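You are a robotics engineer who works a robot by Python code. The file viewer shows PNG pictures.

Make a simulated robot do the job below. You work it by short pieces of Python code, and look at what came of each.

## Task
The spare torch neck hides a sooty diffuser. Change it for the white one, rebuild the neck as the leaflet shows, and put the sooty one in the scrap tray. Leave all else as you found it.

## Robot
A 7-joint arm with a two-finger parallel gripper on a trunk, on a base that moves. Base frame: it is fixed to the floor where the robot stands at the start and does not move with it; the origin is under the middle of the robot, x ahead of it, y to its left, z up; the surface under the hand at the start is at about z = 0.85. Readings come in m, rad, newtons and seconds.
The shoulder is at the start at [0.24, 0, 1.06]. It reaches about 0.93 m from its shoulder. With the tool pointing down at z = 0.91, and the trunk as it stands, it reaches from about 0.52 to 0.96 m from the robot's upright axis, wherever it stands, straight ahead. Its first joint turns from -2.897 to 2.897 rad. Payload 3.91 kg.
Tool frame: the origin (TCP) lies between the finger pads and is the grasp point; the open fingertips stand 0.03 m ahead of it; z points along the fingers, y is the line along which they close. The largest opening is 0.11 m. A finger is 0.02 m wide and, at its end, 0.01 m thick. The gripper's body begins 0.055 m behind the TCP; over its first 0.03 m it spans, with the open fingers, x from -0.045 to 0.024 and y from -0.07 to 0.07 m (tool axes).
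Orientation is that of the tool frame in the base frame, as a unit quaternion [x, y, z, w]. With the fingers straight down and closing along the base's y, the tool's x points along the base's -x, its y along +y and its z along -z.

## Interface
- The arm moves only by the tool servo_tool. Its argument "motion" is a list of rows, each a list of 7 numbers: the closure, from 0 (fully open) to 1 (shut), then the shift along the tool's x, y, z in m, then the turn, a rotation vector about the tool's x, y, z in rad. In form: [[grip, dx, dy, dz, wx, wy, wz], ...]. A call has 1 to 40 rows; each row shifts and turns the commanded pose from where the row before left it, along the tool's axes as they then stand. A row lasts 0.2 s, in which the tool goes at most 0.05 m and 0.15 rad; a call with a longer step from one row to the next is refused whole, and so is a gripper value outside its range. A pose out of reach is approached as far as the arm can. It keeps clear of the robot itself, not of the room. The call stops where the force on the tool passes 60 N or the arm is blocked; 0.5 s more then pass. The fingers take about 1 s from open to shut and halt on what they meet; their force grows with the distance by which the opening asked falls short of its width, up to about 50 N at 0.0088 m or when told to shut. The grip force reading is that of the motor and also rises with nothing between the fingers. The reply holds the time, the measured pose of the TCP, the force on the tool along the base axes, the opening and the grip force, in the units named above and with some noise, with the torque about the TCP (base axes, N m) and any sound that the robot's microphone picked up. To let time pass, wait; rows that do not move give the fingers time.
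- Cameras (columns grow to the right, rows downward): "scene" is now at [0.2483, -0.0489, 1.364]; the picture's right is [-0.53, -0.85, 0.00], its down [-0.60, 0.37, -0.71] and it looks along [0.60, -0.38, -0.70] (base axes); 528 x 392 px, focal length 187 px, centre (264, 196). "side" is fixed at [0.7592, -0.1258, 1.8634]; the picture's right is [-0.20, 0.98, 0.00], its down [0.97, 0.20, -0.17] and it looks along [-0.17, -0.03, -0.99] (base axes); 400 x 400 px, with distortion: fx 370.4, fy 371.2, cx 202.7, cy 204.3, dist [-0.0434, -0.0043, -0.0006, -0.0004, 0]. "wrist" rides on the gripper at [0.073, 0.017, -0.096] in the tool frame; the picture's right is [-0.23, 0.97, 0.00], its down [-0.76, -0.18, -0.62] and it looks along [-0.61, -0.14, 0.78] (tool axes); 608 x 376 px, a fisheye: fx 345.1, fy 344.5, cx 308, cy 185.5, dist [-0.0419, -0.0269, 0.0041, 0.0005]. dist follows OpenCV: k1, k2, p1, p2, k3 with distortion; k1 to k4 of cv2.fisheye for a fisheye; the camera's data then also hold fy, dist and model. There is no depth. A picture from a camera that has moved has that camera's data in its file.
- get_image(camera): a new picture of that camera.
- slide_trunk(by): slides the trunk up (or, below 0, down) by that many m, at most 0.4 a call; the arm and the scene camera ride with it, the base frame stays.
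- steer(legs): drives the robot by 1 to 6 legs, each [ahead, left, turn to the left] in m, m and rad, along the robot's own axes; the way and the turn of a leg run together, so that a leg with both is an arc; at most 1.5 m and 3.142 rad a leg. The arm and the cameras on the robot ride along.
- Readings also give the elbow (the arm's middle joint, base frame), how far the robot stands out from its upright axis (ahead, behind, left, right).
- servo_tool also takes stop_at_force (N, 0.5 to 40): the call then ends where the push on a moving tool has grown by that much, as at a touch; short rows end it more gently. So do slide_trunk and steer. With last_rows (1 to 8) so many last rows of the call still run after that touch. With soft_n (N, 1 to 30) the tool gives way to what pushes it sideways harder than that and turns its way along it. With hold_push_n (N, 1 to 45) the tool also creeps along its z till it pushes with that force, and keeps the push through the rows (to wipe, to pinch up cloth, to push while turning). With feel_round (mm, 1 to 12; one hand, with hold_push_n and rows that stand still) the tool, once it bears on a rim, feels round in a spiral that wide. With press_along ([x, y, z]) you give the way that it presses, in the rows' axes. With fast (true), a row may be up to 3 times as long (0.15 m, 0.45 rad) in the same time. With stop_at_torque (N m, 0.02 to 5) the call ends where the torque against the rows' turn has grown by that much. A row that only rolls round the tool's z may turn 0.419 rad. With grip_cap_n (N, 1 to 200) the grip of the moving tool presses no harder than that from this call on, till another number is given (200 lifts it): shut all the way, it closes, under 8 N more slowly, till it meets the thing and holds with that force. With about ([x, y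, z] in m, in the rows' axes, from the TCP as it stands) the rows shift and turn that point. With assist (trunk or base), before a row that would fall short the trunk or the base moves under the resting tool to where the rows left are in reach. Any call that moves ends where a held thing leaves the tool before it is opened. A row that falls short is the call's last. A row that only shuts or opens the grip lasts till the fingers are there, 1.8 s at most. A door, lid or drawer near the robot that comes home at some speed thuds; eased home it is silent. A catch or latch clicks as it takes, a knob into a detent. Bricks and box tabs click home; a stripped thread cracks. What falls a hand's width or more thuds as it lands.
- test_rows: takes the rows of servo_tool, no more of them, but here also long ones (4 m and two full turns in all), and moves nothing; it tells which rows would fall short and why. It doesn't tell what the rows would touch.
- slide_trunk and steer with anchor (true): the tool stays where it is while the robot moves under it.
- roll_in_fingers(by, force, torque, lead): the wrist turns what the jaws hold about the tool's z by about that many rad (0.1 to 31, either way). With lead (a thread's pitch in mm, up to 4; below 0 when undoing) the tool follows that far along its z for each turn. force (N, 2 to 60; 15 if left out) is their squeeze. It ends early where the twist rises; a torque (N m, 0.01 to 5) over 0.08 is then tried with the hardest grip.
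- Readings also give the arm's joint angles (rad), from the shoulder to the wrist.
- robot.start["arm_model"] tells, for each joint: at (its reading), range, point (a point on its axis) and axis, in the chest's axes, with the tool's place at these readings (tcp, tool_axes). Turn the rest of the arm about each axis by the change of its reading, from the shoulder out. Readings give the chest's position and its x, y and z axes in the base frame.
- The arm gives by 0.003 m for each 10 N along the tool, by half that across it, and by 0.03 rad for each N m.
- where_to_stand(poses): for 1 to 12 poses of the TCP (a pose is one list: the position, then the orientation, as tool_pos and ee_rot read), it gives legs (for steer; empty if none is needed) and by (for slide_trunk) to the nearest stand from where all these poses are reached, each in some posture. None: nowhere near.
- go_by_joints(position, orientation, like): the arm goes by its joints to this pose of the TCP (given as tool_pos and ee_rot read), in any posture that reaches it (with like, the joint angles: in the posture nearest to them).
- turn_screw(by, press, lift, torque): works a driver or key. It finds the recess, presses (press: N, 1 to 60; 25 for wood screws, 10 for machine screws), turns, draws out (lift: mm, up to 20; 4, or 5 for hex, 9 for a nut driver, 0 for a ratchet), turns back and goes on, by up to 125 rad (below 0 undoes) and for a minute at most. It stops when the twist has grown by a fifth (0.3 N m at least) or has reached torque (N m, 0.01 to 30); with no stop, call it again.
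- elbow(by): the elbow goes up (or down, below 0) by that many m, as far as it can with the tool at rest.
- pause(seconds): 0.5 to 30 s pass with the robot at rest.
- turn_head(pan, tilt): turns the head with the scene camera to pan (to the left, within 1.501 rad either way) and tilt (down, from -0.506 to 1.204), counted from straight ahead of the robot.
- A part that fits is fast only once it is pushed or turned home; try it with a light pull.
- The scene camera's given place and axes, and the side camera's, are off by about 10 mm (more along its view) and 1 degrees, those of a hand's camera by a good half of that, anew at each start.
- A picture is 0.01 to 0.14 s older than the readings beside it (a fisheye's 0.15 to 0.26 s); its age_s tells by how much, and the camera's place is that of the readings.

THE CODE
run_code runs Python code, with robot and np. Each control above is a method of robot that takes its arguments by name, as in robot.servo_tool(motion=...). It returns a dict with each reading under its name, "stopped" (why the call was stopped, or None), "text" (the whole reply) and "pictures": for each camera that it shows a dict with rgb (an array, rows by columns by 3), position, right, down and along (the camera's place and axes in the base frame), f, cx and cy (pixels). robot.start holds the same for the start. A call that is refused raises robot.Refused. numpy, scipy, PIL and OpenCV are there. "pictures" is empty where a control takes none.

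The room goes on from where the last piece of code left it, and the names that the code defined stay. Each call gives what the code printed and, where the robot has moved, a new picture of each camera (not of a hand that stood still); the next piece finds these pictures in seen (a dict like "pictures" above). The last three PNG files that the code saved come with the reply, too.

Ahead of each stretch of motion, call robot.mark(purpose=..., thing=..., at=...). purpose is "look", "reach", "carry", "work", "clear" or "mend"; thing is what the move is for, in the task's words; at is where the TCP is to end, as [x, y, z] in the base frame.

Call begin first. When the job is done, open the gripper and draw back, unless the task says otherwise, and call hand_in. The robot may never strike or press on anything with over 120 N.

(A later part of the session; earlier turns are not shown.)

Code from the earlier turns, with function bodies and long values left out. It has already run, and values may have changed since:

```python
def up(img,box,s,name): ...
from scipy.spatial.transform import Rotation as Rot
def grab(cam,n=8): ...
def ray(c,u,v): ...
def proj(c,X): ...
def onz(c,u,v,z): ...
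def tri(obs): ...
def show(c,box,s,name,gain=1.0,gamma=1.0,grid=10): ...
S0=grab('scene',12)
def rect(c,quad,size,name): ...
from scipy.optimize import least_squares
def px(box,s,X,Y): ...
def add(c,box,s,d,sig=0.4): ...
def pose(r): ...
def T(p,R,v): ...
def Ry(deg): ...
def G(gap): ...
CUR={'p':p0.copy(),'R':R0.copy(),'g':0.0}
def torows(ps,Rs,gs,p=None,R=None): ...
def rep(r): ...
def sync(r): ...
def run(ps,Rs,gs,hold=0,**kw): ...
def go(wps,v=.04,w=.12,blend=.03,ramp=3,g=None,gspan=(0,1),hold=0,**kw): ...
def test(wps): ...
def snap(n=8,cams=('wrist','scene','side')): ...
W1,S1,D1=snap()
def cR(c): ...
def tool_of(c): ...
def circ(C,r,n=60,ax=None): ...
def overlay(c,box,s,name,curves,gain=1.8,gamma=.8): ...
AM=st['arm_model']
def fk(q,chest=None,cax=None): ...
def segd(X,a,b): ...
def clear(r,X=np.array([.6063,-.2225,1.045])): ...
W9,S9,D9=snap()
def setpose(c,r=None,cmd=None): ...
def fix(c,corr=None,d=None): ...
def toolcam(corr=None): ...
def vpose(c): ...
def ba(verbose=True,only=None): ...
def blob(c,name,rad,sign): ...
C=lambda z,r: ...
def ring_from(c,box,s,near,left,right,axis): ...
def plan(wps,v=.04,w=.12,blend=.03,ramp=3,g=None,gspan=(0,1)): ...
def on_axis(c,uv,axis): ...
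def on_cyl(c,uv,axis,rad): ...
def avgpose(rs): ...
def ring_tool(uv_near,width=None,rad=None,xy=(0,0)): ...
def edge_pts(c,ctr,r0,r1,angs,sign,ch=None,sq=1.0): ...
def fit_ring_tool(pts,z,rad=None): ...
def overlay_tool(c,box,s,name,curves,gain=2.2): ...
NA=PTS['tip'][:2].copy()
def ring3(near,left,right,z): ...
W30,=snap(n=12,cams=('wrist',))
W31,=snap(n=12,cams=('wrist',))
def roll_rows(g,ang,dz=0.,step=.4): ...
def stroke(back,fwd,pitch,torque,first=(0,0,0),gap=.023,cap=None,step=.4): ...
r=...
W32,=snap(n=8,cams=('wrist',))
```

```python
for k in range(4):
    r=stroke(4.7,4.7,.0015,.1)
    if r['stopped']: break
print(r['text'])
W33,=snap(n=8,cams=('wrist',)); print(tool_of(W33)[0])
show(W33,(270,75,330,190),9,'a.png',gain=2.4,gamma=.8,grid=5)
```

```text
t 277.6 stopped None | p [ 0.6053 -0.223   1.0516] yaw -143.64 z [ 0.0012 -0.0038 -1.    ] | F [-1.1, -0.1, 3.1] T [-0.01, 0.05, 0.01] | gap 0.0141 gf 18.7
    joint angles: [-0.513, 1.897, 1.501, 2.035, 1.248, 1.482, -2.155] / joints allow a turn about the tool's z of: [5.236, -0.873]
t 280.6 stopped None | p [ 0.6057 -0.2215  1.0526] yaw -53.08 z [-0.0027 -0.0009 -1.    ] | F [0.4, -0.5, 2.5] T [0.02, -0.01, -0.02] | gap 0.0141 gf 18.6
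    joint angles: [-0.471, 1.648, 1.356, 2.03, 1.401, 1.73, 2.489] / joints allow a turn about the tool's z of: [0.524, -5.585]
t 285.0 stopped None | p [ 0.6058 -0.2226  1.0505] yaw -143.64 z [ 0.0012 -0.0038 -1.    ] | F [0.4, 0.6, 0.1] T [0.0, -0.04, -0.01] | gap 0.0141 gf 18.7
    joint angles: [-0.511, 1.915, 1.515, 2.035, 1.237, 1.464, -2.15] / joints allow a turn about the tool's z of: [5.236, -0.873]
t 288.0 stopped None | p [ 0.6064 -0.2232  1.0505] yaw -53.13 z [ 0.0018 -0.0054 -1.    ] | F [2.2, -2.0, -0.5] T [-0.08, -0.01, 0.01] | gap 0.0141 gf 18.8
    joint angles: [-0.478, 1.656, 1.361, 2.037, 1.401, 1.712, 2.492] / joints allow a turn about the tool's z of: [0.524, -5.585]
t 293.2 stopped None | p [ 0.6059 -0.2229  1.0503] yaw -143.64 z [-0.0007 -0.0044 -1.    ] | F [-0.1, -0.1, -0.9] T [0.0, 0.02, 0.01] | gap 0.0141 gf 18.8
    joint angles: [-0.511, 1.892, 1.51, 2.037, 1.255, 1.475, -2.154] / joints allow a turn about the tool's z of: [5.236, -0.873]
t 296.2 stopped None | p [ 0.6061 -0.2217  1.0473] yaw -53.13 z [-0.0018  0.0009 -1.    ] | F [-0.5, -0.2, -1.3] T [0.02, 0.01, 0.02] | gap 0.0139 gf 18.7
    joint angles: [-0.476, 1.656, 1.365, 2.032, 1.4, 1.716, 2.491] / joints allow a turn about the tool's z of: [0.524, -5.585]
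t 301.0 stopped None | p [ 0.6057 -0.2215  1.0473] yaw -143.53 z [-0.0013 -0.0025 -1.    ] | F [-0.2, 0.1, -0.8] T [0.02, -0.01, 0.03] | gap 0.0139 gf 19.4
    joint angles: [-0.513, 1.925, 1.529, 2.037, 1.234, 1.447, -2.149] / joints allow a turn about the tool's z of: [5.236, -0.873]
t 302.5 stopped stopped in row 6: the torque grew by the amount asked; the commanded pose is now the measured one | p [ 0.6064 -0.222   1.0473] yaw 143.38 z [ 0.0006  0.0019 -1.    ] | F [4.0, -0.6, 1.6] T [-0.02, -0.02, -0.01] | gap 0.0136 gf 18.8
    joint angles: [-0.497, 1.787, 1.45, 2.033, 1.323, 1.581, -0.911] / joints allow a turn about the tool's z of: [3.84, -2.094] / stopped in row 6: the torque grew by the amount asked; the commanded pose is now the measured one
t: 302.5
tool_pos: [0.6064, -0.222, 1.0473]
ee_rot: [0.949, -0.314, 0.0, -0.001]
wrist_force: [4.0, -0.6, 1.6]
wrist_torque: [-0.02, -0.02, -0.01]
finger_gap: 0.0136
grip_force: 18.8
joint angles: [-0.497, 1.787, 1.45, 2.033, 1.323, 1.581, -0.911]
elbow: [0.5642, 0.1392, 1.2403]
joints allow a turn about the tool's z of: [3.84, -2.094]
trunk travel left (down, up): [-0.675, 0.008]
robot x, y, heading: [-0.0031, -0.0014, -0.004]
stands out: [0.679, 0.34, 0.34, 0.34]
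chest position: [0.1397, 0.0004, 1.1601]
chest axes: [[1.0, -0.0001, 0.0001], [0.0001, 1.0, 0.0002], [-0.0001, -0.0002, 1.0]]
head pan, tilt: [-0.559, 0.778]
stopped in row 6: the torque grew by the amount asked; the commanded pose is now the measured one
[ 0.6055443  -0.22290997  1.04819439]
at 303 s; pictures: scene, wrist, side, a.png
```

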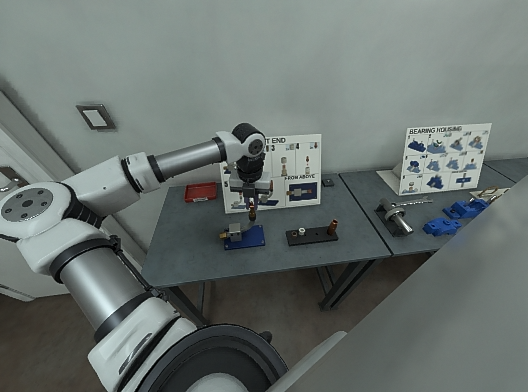

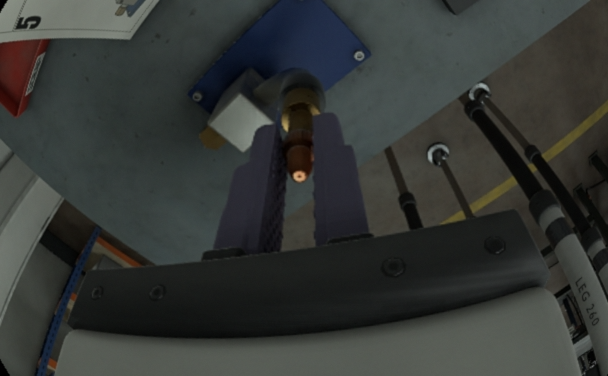

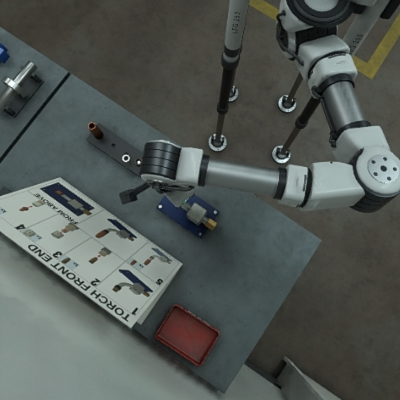

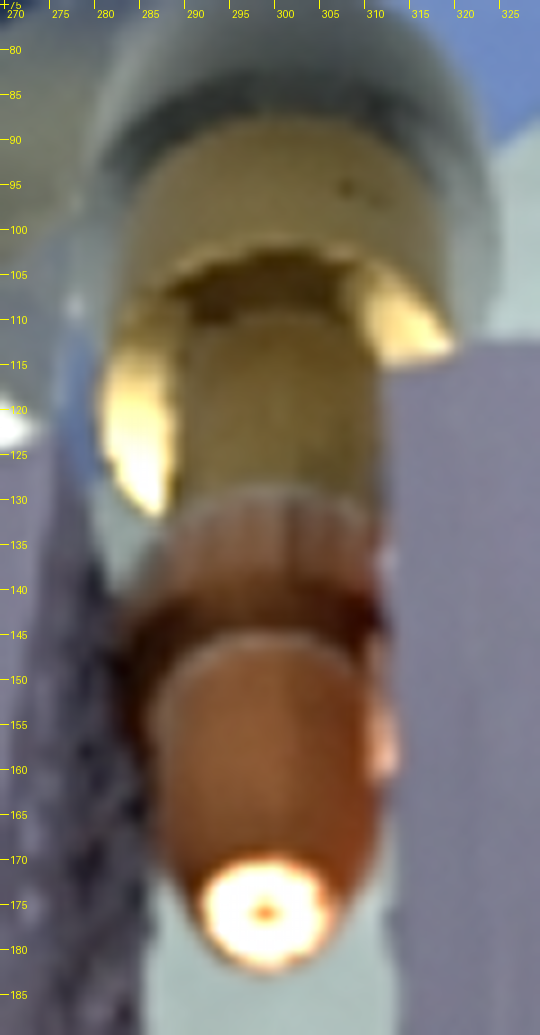

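```python
LIM=np.array(AM['range']); CH=np.array([.1397,.0002,1.16])
def Rside(head,al=90.):
    return Ry(head)@Rot.from_rotvec([0,-np.radians(al),0]).as_matrix()
print(np.round(Rside(-75),2))
def ik(p,R,q0,wq=.02):
    def f(q):
        P,Q,_=fk(q,CH); return np.r_[(P[-1]-p)*100,Rot.from_matrix(Q.T@R).as_rotvec()*20,(q-q0)*wq]
    s=least_squares(f,np.clip(q0,LIM[:,0]+.03,LIM[:,1]-.03),bounds=(LIM[:,0]+.02,LIM[:,1]-.02)); return s.x,np.linalg.norm(s.fun[:6])
qn=np.array(r['joint angles']); rng=np.random.default_rng(0)
for head in (0,-25,-45,-60,-75,-90,-105,-120):
    R=Rside(head); p=np.r_[NA,1.010]-R[:,2]*.022; best=[]
    for k in range(6):
        q,e=ik(p,R,qn+rng.normal(0,.8,7)*(k>0))
        if e<.05: best.append((np.min(np.minimum(q-LIM[:,0],LIM[:,1]-q)),q))
    best.sort(key=lambda a:np.linalg.norm(a[1]-qn))
    print(head,[(round(m,2),np.round(q,2).tolist(),np.round(fk(q,CH)[0][3],2).tolist()) for m,q in best[:2]])
S34,D34=snap(n=6,cams=('scene','side'))
show(S0,(275,0,400,110),9,'a.png',gain=1.6,gamma=.8)
show(S9,(215,95,305,215),9,'b.png',gain=1.5,gamma=.8)
```

```text
[[-0.    0.97  0.26]
 [ 0.    0.26 -0.97]
 [-1.    0.   -0.  ]]
0 [(np.float64(0.09), [-0.68, 0.67, 1.99, 2.48, 0.98, -1.76, -1.08], [0.43, 0.11, 0.87])]
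-25 []
-45 []
-60 [(np.float64(0.07), [-1.26, 1.29, 2.05, 2.5, 0.7, -0.28, -1.72], [0.37, 0.31, 1.04]), (np.float64(0.07), [-1.36, 1.1, 2.02, 2.5, -0.06, -0.21, -0.88], [0.34, 0.3, 0.98])]
-75 [(np.float64(0.21), [-1.29, 1.2, 1.93, 2.35, 0.62, 0.18, -1.69], [0.36, 0.31, 1.02]), (np.float64(0.21), [-1.37, 0.97, 1.87, 2.35, 1.23, 0.38, -2.21], [0.33, 0.28, 0.95])]
-90 [(np.float64(0.39), [-1.21, 1.14, 1.8, 2.18, 0.59, 0.58, -1.7], [0.38, 0.29, 1.0]), (np.float64(0.39), [-1.21, 1.15, 1.81, 2.18, 0.57, 0.57, -1.68], [0.39, 0.29, 1.0])]
-105 [(np.float64(0.57), [-1.07, 1.13, 1.7, 1.99, 0.51, 0.9, -1.66], [0.42, 0.27, 1.0]), (np.float64(0.57), [-1.0, 1.45, 1.9, 1.99, 0.02, 0.81, -1.24], [0.46, 0.28, 1.1])]
-120 [(np.float64(0.77), [-0.91, 1.16, 1.64, 1.8, 0.43, 1.19, -1.6], [0.47, 0.24, 1.01]), (np.float64(0.77), [-0.89, 1.27, 1.72, 1.8, 0.29, 1.15, -1.49], [0.48, 0.24, 1.05])]
at 303 s; pictures: a.png, b.png
```

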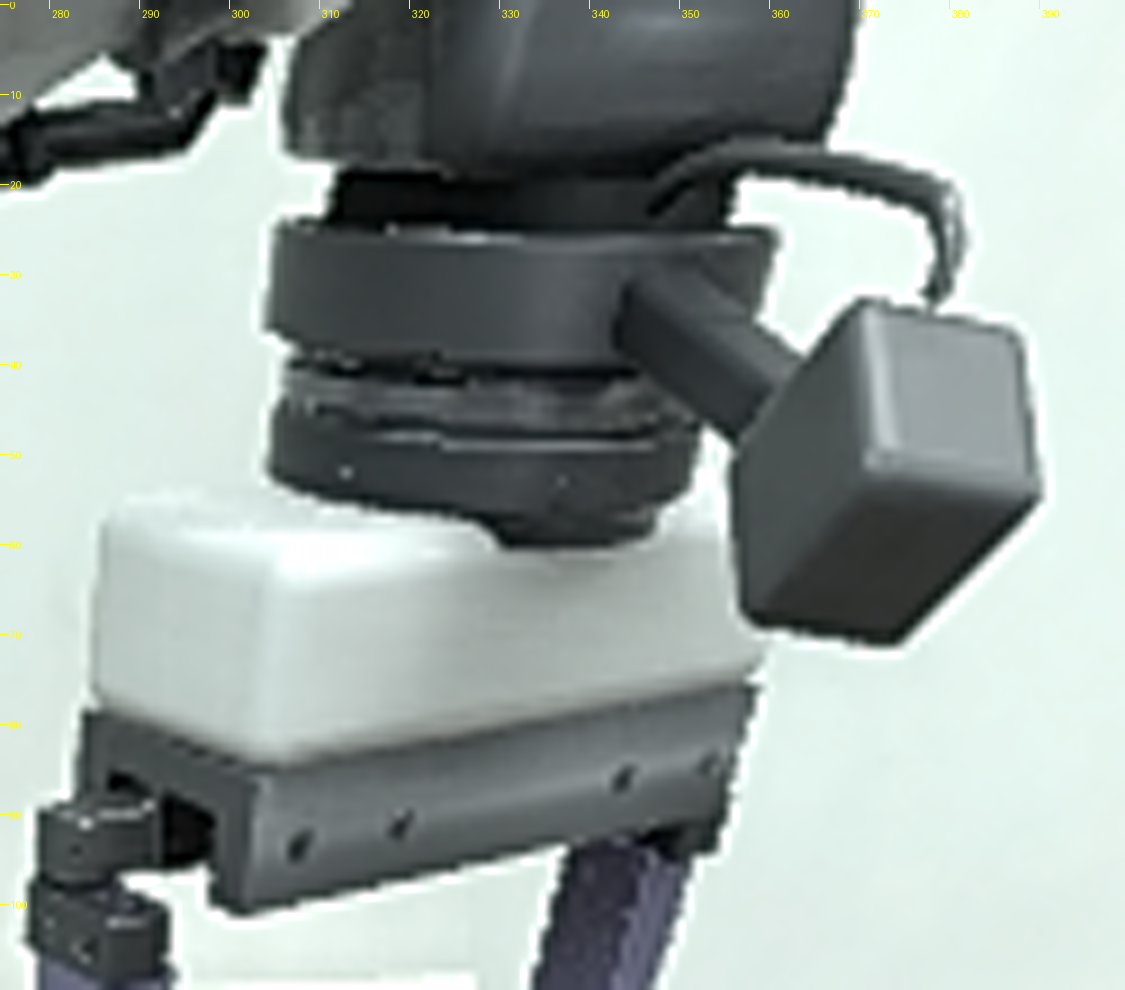

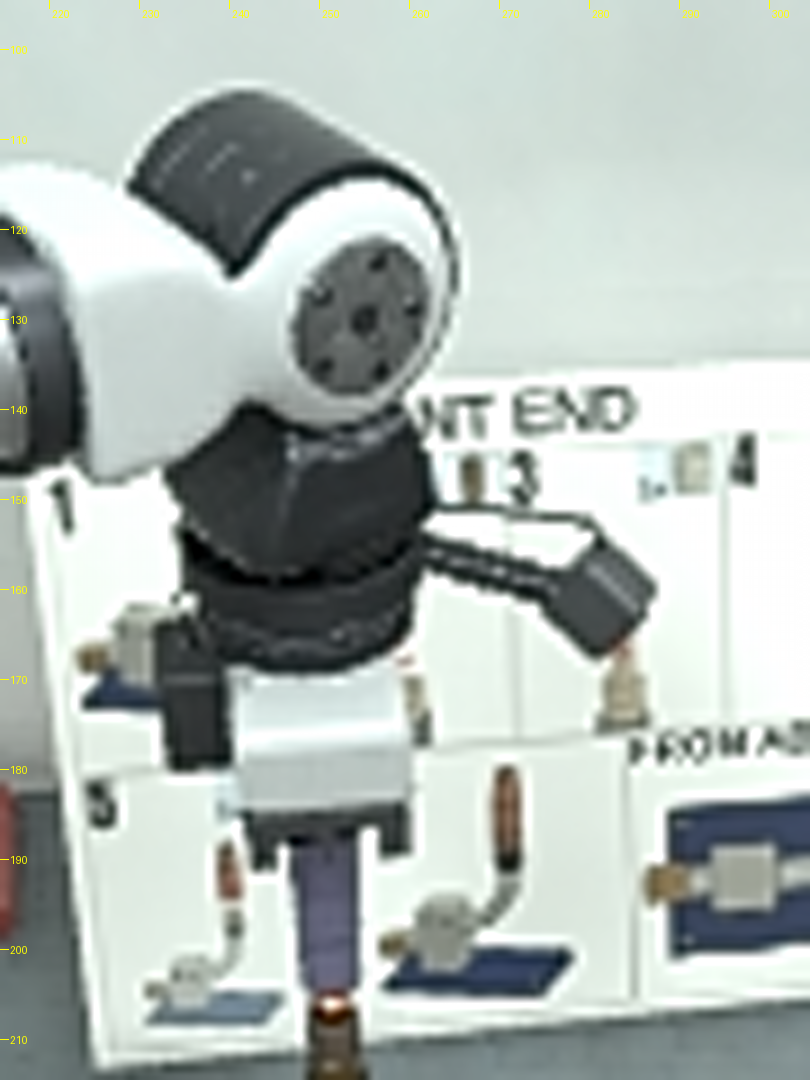

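```python
def Rside(head,al=90.): return Ry(head+180)@Rot.from_rotvec([0,np.radians(al),0]).as_matrix()
print(np.round(Rside(-90),2))
CUR['p']=(pose(r)[0]+tool_of(W33)[0])/2; CUR['R']=pose(r)[1]; CUR['g']=1.
H0=-88.; ZS=1.0102
def sidepose(head,back,al=90.,z=ZS):
    R=Rside(head,al); return np.r_[NA,z]-R[:,2]*back,R
wps=[(np.r_[NA,1.075],Rside(-45,8)),sidepose(-65,.075,45,1.03),sidepose(H0,.068,85,1.014),sidepose(H0,.05)]
ps,Rs,gs=plan(wps,v=.03,w=.11,blend=.02)
q=np.array(r['joint angles'])
for p_,R_ in list(zip(ps,Rs))[1::2]:
    q,e=ik(p_,R_,q); P,_,_=fk(q,CH); print(np.round(p_+R_[:,2]*.03,3),np.round(q,2),round(e,3),'elbow',np.round(P[3],2),'wrist',np.round(P[5],2))
ex=[sidepose(H0,.018)]+[sidepose(h,.018) for h in (-98,-108,-118,-128)]
rows=torows(ps+[a for a,_ in ex],Rs+[b for _,b in ex],[0]*(len(ps)+len(ex))); print(len(rows))
print(robot.test_rows(motion=rows)['text'])
print('clamp top',tri([(fix(S0),*px((205,165),9,243,398)),(fix(W1),*px((180,0),4.5,903,160))]))
```

```text
[[-0. -1. -0.]
 [-0.  0. -1.]
 [ 1.  0. -0.]]
[ 0.607 -0.224  1.032] [-0.53  1.79  1.4   2.07  1.35  1.56 -0.85] 0.0 elbow [0.56 0.15 1.24] wrist [ 0.59 -0.21  1.27]
[ 0.606 -0.22   1.047] [-0.64  1.75  1.32  2.19  1.44  1.47 -0.75] 0.0 elbow [0.54 0.18 1.23] wrist [ 0.57 -0.18  1.28]
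[ 0.602 -0.211  1.051] [-0.78  1.65  1.28  2.32  1.54  1.36 -0.65] 0.0 elbow [0.52 0.23 1.2 ] wrist [ 0.55 -0.13  1.26]
[ 0.597 -0.202  1.057] [-0.92  1.53  1.26  2.43  1.63  1.24 -0.51] 0.0 elbow [0.48 0.27 1.16] wrist [ 0.53 -0.08  1.25]
[ 0.593 -0.193  1.059] [-1.06  1.38  1.28  2.5   1.67  1.11 -0.3 ] 0.0 elbow [0.44 0.29 1.1 ] wrist [ 0.52 -0.04  1.22]
[ 0.597 -0.192  1.047] [-1.18  1.19  1.38  2.48  1.63  0.99 -0.  ] 0.0 elbow [0.4  0.3  1.03] wrist [ 0.54 -0.    1.17]
[ 0.6   -0.19   1.036] [-1.28  0.99  1.47  2.41  1.49  0.94  0.37] 0.0 elbow [0.36 0.28 0.97] wrist [0.56 0.02 1.12]
[ 0.603 -0.187  1.024] [-1.36  0.79  1.52  2.31  1.31  0.99  0.73] 0.0 elbow [0.33 0.24 0.91] wrist [0.58 0.04 1.07]
[ 0.605 -0.195  1.013] [-1.39  0.64  1.57  2.22  1.2   1.04  0.95] 0.0 elbow [0.31 0.21 0.87] wrist [0.6  0.04 1.02]
24
every row is in reach
clamp top (array([ 0.63192378, -0.1638329 ,  0.91888606]), [0.00019000768488498806, 0.00019000768488494963])
at 303 s; pictures: scene, wrist, side
```

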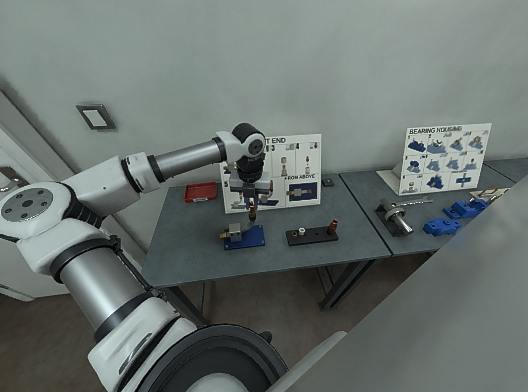

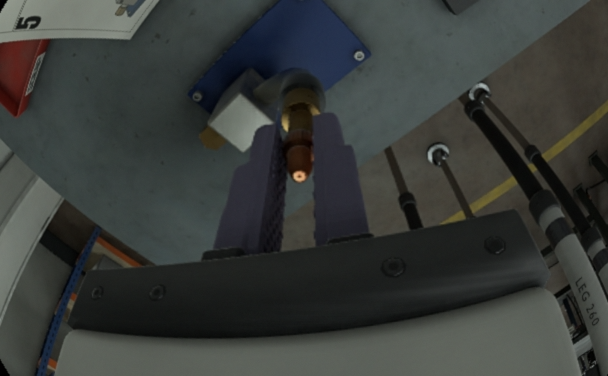

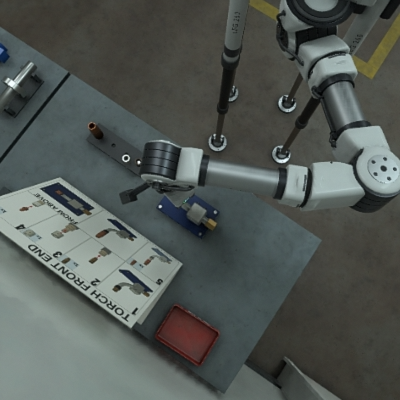

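```python
robot.mark(purpose='mend',thing='tip holder that came out with the contact tip',at=list(map(float,sidepose(H0,.018)[0])))
r=robot.servo_tool(motion=[[G(.034),0,0,0,0,0,0]]); CUR['g']=G(.034); rep(r)
r=go(wps,v=.025,w=.09,blend=.02,hold=2); clear(r)
W35,S35,D35=snap(n=12); W35['cmd']=(CUR['p'].copy(),CUR['R'].copy())
cv=[C(1.0447,.003),C(1.028,.0076),C(1.022,.0076),C(1.022,.006),C(.998,.006),C(.998,.0099),C(.979,.0099)]
overlay(W35,(245,10,365,190),6,'a.png',cv,gain=2.2)
```

```text
t 303.5 stopped None | p [ 0.6054 -0.2219  1.0494] yaw 143.53 z [ 0.0006  0.0019 -1.    ] | F [-0.4, 0.5, -0.1] T [0.02, 0.0, 0.02] | gap 0.034 gf 0.1
    mean force: [1.95, -0.85, 0.06] / joint angles: [-0.499, 1.787, 1.449, 2.037, 1.321, 1.58, -0.915] / joints allow a turn about the tool's z of: [3.84, -2.094]
t 308.8 stopped None | p [ 0.6032 -0.1712  1.0095] yaw 92.12 z [ 0.037  -0.9993 -0.0011] | F [-0.2, 0.5, -0.4] T [0.0, 0.01, 0.01] | gap 0.034 gf 0.1
    mean force: [0.2, -0.06, -0.03] / joint angles: [-1.403, 0.658, 1.625, 2.21, 1.157, 0.984, 1.004] / joints allow a turn about the tool's z of: [2.094, -5.934]
elbow [0.3107, 0.2072, 0.8733] pts [[0.251, 0.066, 1.075], [0.311, 0.21, 0.874], [0.418, 0.162, 0.902], [0.595, 0.033, 1.011], [0.597, -0.037, 1.011]]
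dist to neck top [np.float64(0.444), np.float64(0.459), np.float64(0.452), np.float64(0.258), np.float64(0.189)]
at 309 s; pictures: scene, wrist, side, a.png
```

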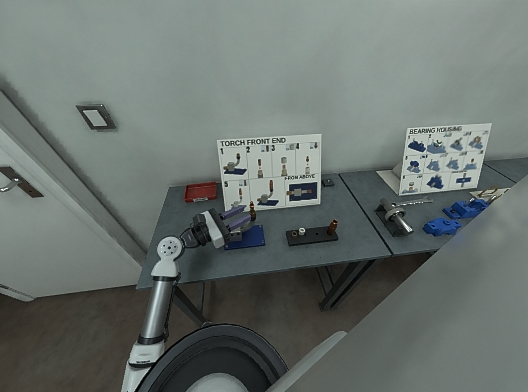

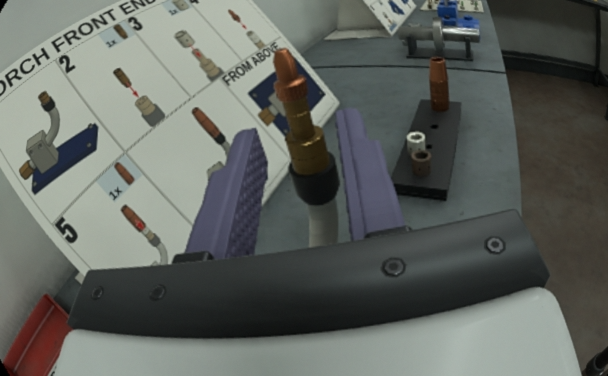

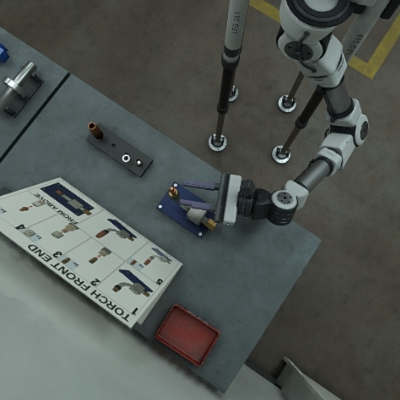

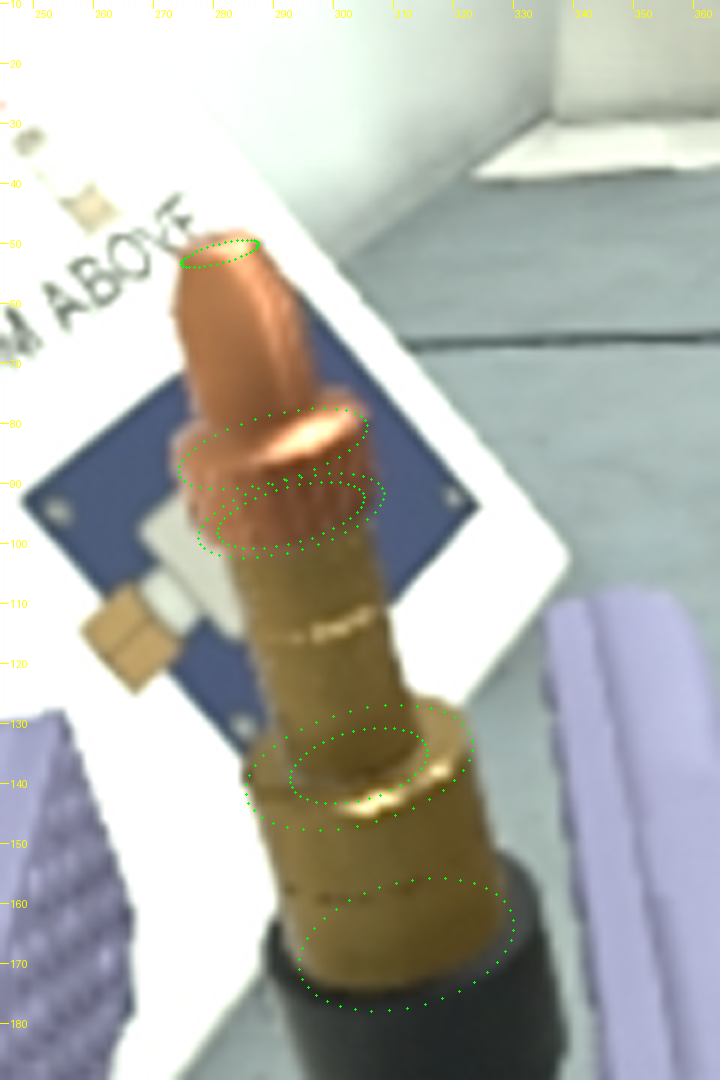

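```python
show(W35,(265,65,335,180),10,'a.png',gain=2.0,gamma=.8,grid=5)
p,R=vpose(W35); print(p,'axis in tool',R.T@(np.r_[NA,p[2]]-p))
def side_ring(c,pts,rad):
    cf=fix(c); P=np.array(pts,float)
    def f(x):
        uv=proj(cf,circ([NA[0],NA[1],x[0]],rad,400)); sel=uv[(circ([0,0,0],1,400)@(cf['position']-np.r_[NA,1.]))>0]
        return [np.min(np.linalg.norm(sel-q,axis=1))*np.sign(q[1]-sel[np.argmin(np.linalg.norm(sel-q,axis=1)),1]) for q in P]
    zs=np.arange(.975,1.05,.0002); return round(zs[np.argmin([np.sum(np.square(f([z]))) for z in zs])],4)
B=(245,10)
print('collar bottom',side_ring(W35,[px(B,6,300,555),px(B,6,260,560),px(B,6,340,542)],.0075))
print('neck top',side_ring(W35,[px(B,6,380,810),px(B,6,310,813),px(B,6,440,780)],.0099))
print('holder foot',side_ring(W35,[px(B,6,365,782),px(B,6,330,787)],.006))
print('brass foot',side_ring(W35,[px(B,6,420,982),px(B,6,370,988)],.0099))
show(W35,(90,0,290,140),7,'b.png',gain=1.4,gamma=1.,grid=0)
```

```text
[ 0.60299045 -0.1716072   1.00977614] axis in tool [ 0.00003993 -0.0007579   0.0505282 ]
collar bottom 1.0216
neck top 0.9992
holder foot 0.9996
brass foot 0.9814
at 309 s; pictures: a.png, b.png
```

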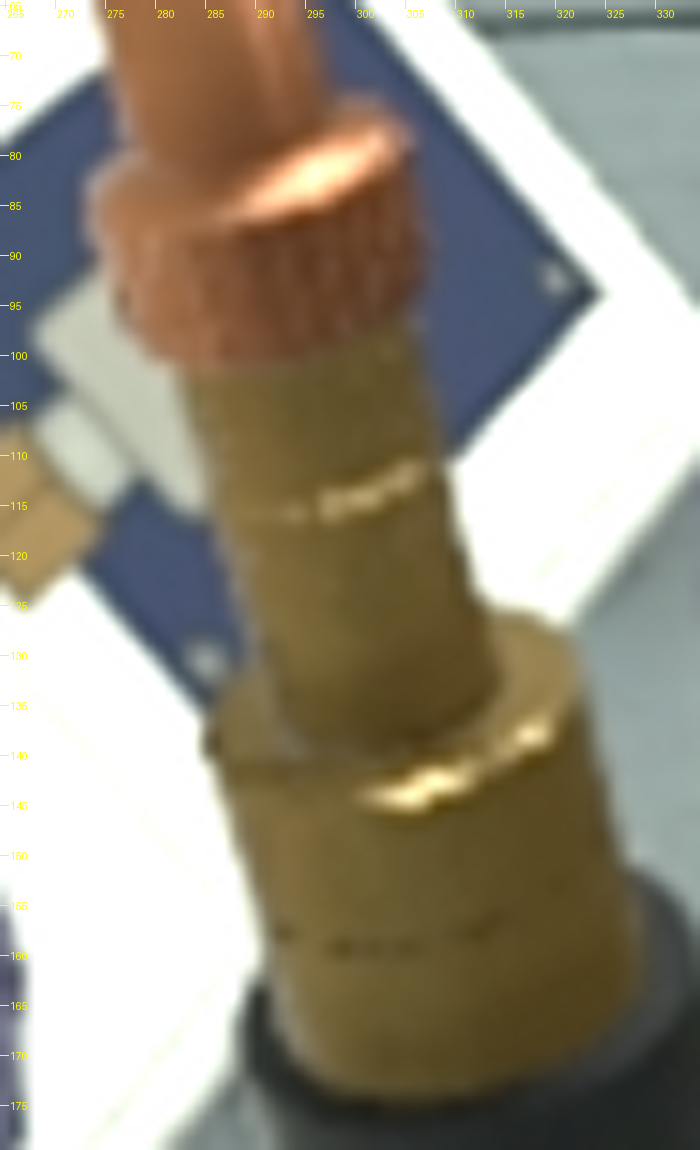

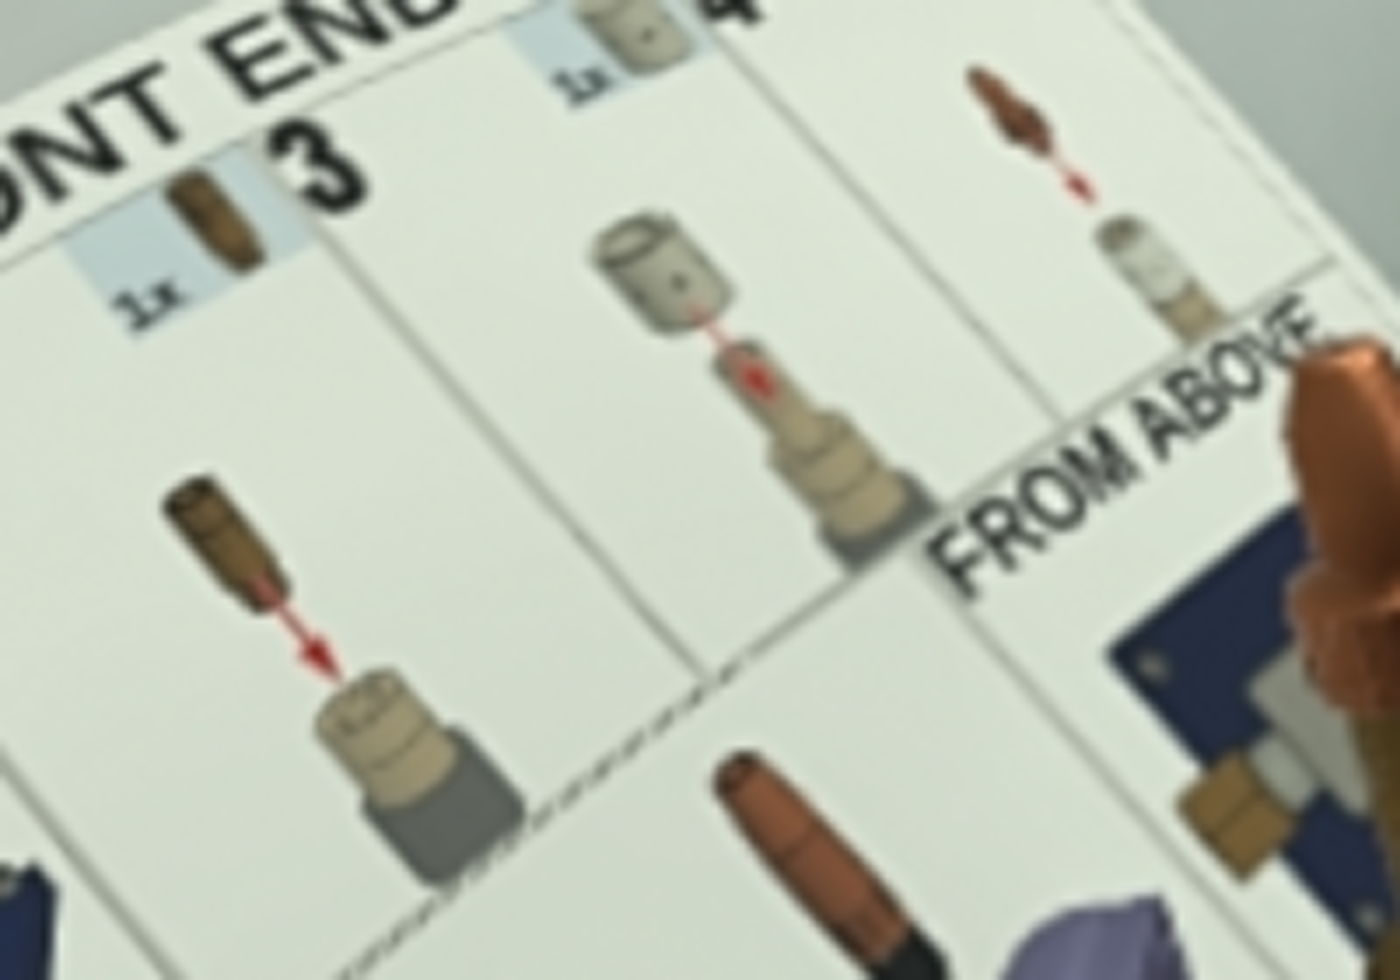

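```python
pn=CUR['p']+CUR['R']@np.array([.0007,-.0009,.0305])
r=go([(pn,CUR['R'])],v=.01,ramp=2,g=G(.026),hold=2)
W36,=snap(n=12,cams=('wrist',)); W36['cmd']=(CUR['p'].copy(),CUR['R'].copy())
print(vpose(W36)[0] if 'P' in W36 else '')
cv=[C(1.0216,.0076),C(.9994,.006),C(.9994,.0099)]
overlay(W36,(250,80,350,215),8,'a.png',cv,gain=2.2)
```

```text
t 310.3 stopped None | p [ 0.6045 -0.2031  1.013 ] yaw 92.23 z [ 0.039  -0.9992 -0.0011] | F [-0.2, 0.2, -0.5] T [-0.02, 0.02, -0.01] | gap 0.0257 gf 0.2
    mean force: [0.12, -0.06, -0.49] / joint angles: [-1.316, 0.658, 1.621, 2.21, 1.215, 0.915, 0.967] / joints allow a turn about the tool's z of: [2.094, -5.934]
at 310 s; pictures: scene, wrist, side, a.png
```

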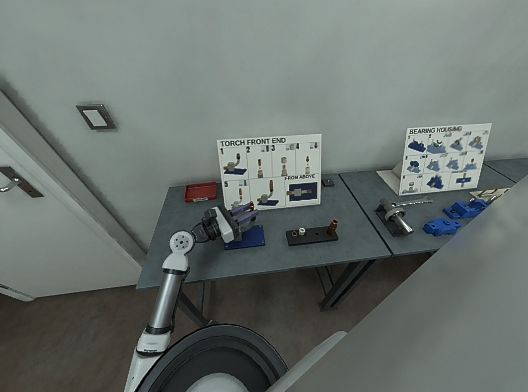

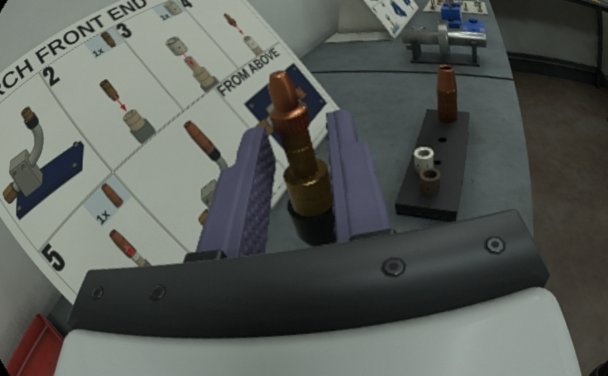

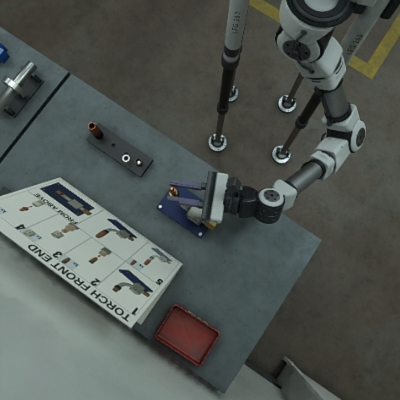

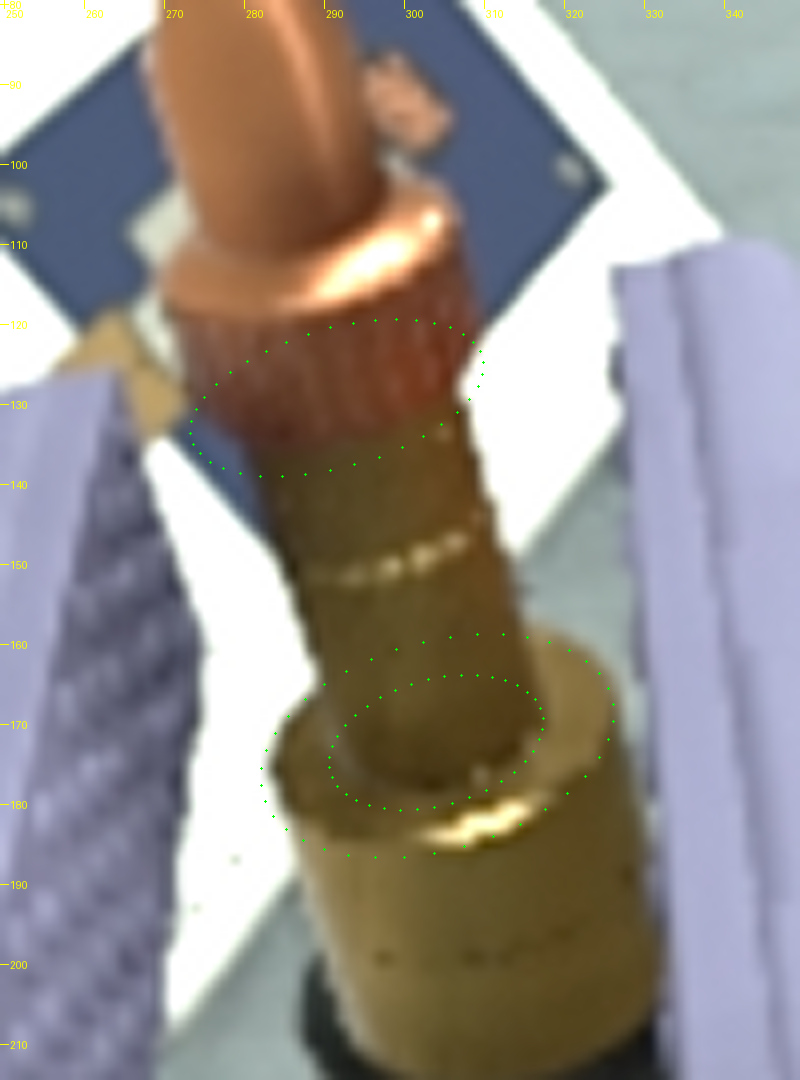

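```python
print(vpose(W36)[0])
tc=toolcam(); B=(250,80)
def ringx(pts,rad,zax,yax=0.):
    a=np.linspace(0,2*np.pi,400); best=[]
    for x in np.arange(-.02,.02,.0001):
        X=np.stack([x+0*a,yax+rad*np.sin(a),zax+rad*np.cos(a)],1); uv=proj(tc,X[np.cos(a)<.2])
        best.append((sum(np.min(np.linalg.norm(uv-q,axis=1))**2 for q in pts),x))
    return round(min(best)[1]*1e3,1)
for zax in (.019,.020,.021):
    print(zax,'collar bottom',ringx([px(B,8,300,450),px(B,8,370,435),px(B,8,430,408)],.0075,zax),'neck top',ringx([px(B,8,450,840),px(B,8,520,815),px(B,8,370,843)],.0099,zax),'holder foot',ringx([px(B,8,430,793),px(B,8,380,790)],.006,zax))
uv=proj(tc,[[-.0105,s*.0099,.02] for s in (-1,1)]); print(uv,px(B,8,268,765),px(B,8,620,700))
print('finger corners',[np.round(onz(tc,*px(B,8,*q),.0302)*1e3,1) for q in ((110,372),(208,650),(612,267))])
```

```text
[ 0.60426229 -0.20209073  1.0111386 ]
0.019 collar bottom 12.3 neck top -10.3 holder foot -10.0
0.02 collar bottom 11.8 neck top -11.0 holder foot -10.8
0.021 collar bottom 11.2 neck top -11.8 holder foot -11.6
[[282.8660426  173.60449898]
 [327.12359744 165.43522475]] (283.0, 175.125) (327.0, 167.0)
finger corners [array([  9.3, -14.1,  30.2]), array([ -9.7, -13.9,  30.2]), array([ 9.4, 13.8, 30.2])]
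at 310 s; pictures: none, as the robot has not moved
```

```python
pn=CUR['p']+CUR['R']@np.array([.0004,0,0])
r=robot.servo_tool(motion=torows([pn],[CUR['R']],[1.])+[[1,0,0,0,0,0,0]]*7,grip_cap_n=200); CUR['p']=pn; CUR['g']=1.; rep(r)
def axis_torque(r,arm=.02):
    R=pose(r)[1]; F=np.array(r.get('mean force',r['wrist_force'])); Tq=np.array(r['wrist_torque'])+np.cross(-R[:,2]*arm,F)
    print('   F tool',np.round(R.T@F,1),'torque about the neck axis %.3f'%Tq[2]); return Tq[2]
axis_torque(r)
W37,=snap(n=12,cams=('wrist',))
show(W37,(250,80,350,215),8,'a.png',gain=2.2,gamma=.8)
```

```text
t 312.7 stopped None | p [ 0.605  -0.2023  1.0119] yaw 92.12 z [ 0.037  -0.9993 -0.0011] | F [-1.4, 0.7, -0.7] T [-0.01, 0.01, 0.0] | gap 0.0109 gf 50.4
    mean force: [0.3, 0.11, 0.01] / joint angles: [-1.314, 0.658, 1.62, 2.208, 1.215, 0.915, 0.967] / joints allow a turn about the tool's z of: [2.094, -5.934]
   F tool [ 0.  -0.3 -0.1] torque about the neck axis -0.006
at 313 s; pictures: scene, wrist, side, a.png
```

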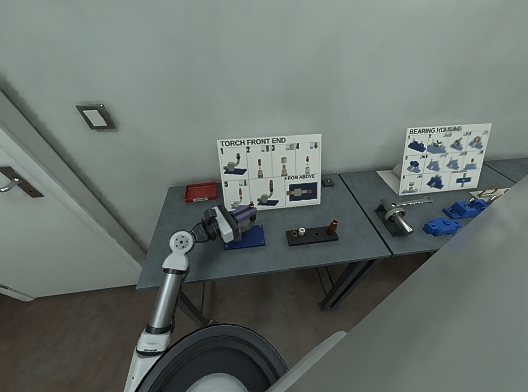

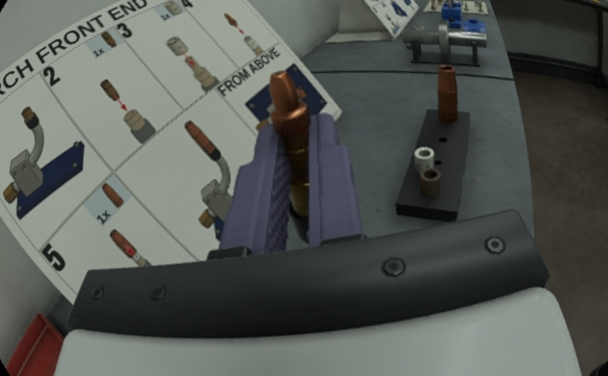

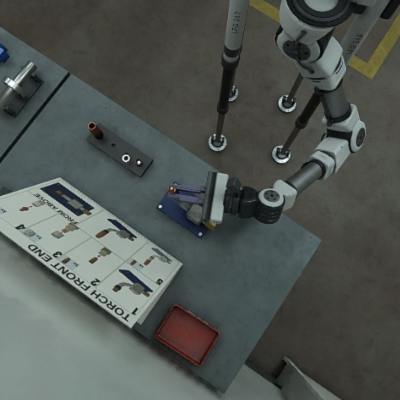

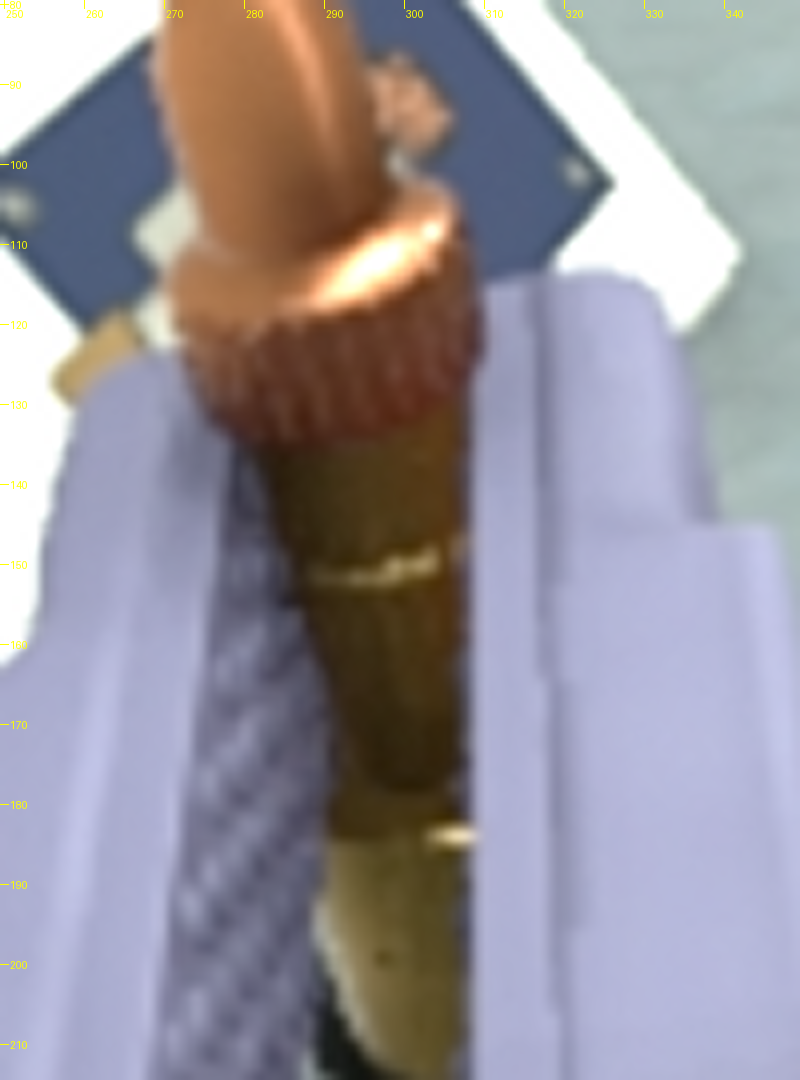

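```python
tot=0
for k in range(4):
    r=robot.servo_tool(motion=[[1,0,0,0,-.025,0,0]]*2,about=[0,0,.02],stop_at_torque=.5); tot+=.05; rep(r); tq=axis_torque(r)
    if r['stopped'] or tq>.42: break
W38,=snap(n=12,cams=('wrist',))
show(W38,(250,80,350,215),8,'a.png',gain=2.2,gamma=.8)
```

```text
t 313.5 stopped None | p [ 0.6061 -0.2018  1.0121] yaw 89.20 z [-0.014  -0.9999  0.    ] | F [-1.3, 0.1, -0.3] T [0.02, 0.01, 0.02] | gap 0.0109 gf 50.5
    joint angles: [-1.272, 0.665, 1.583, 2.175, 1.168, 0.958, 0.997] / joints allow a turn about the tool's z of: [2.094, -5.934]
   F tool [-0.3  1.3 -0.1] torque about the neck axis 0.046
t 314.2 stopped None | p [ 0.6073 -0.2025  1.0103] yaw 86.39 z [-0.063  -0.998  -0.0028] | F [-2.2, 1.1, -0.6] T [-0.03, -0.02, -0.02] | gap 0.0108 gf 49.9
    joint angles: [-1.23, 0.674, 1.546, 2.14, 1.122, 1.002, 1.025] / joints allow a turn about the tool's z of: [2.094, -5.934]
   F tool [-0.6  2.3 -1. ] torque about the neck axis 0.025
t 314.9 stopped None | p [ 0.6076 -0.2019  1.011 ] yaw 83.47 z [-0.1138 -0.9935 -0.0038] | F [-1.4, -0.3, 0.1] T [0.0, -0.02, 0.02] | gap 0.0108 gf 50.0
    joint angles: [-1.19, 0.684, 1.515, 2.107, 1.079, 1.045, 1.051] / joints allow a turn about the tool's z of: [2.094, -5.76]
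   F tool [0.1 1.4 0.5] torque about the neck axis 0.047
t 315.6 stopped None | p [ 0.6098 -0.2022  1.0112] yaw 80.89 z [-0.1584 -0.9874 -0.0047] | F [-1.5, 0.4, -0.9] T [0.0, 0.01, 0.06] | gap 0.0108 gf 49.7
    joint angles: [-1.15, 0.696, 1.485, 2.072, 1.04, 1.086, 1.075] / joints allow a turn about the tool's z of: [2.094, -5.76]
   F tool [-0.9  1.5 -0.2] torque about the neck axis 0.091
at 316 s; pictures: scene, wrist, side, a.png
```

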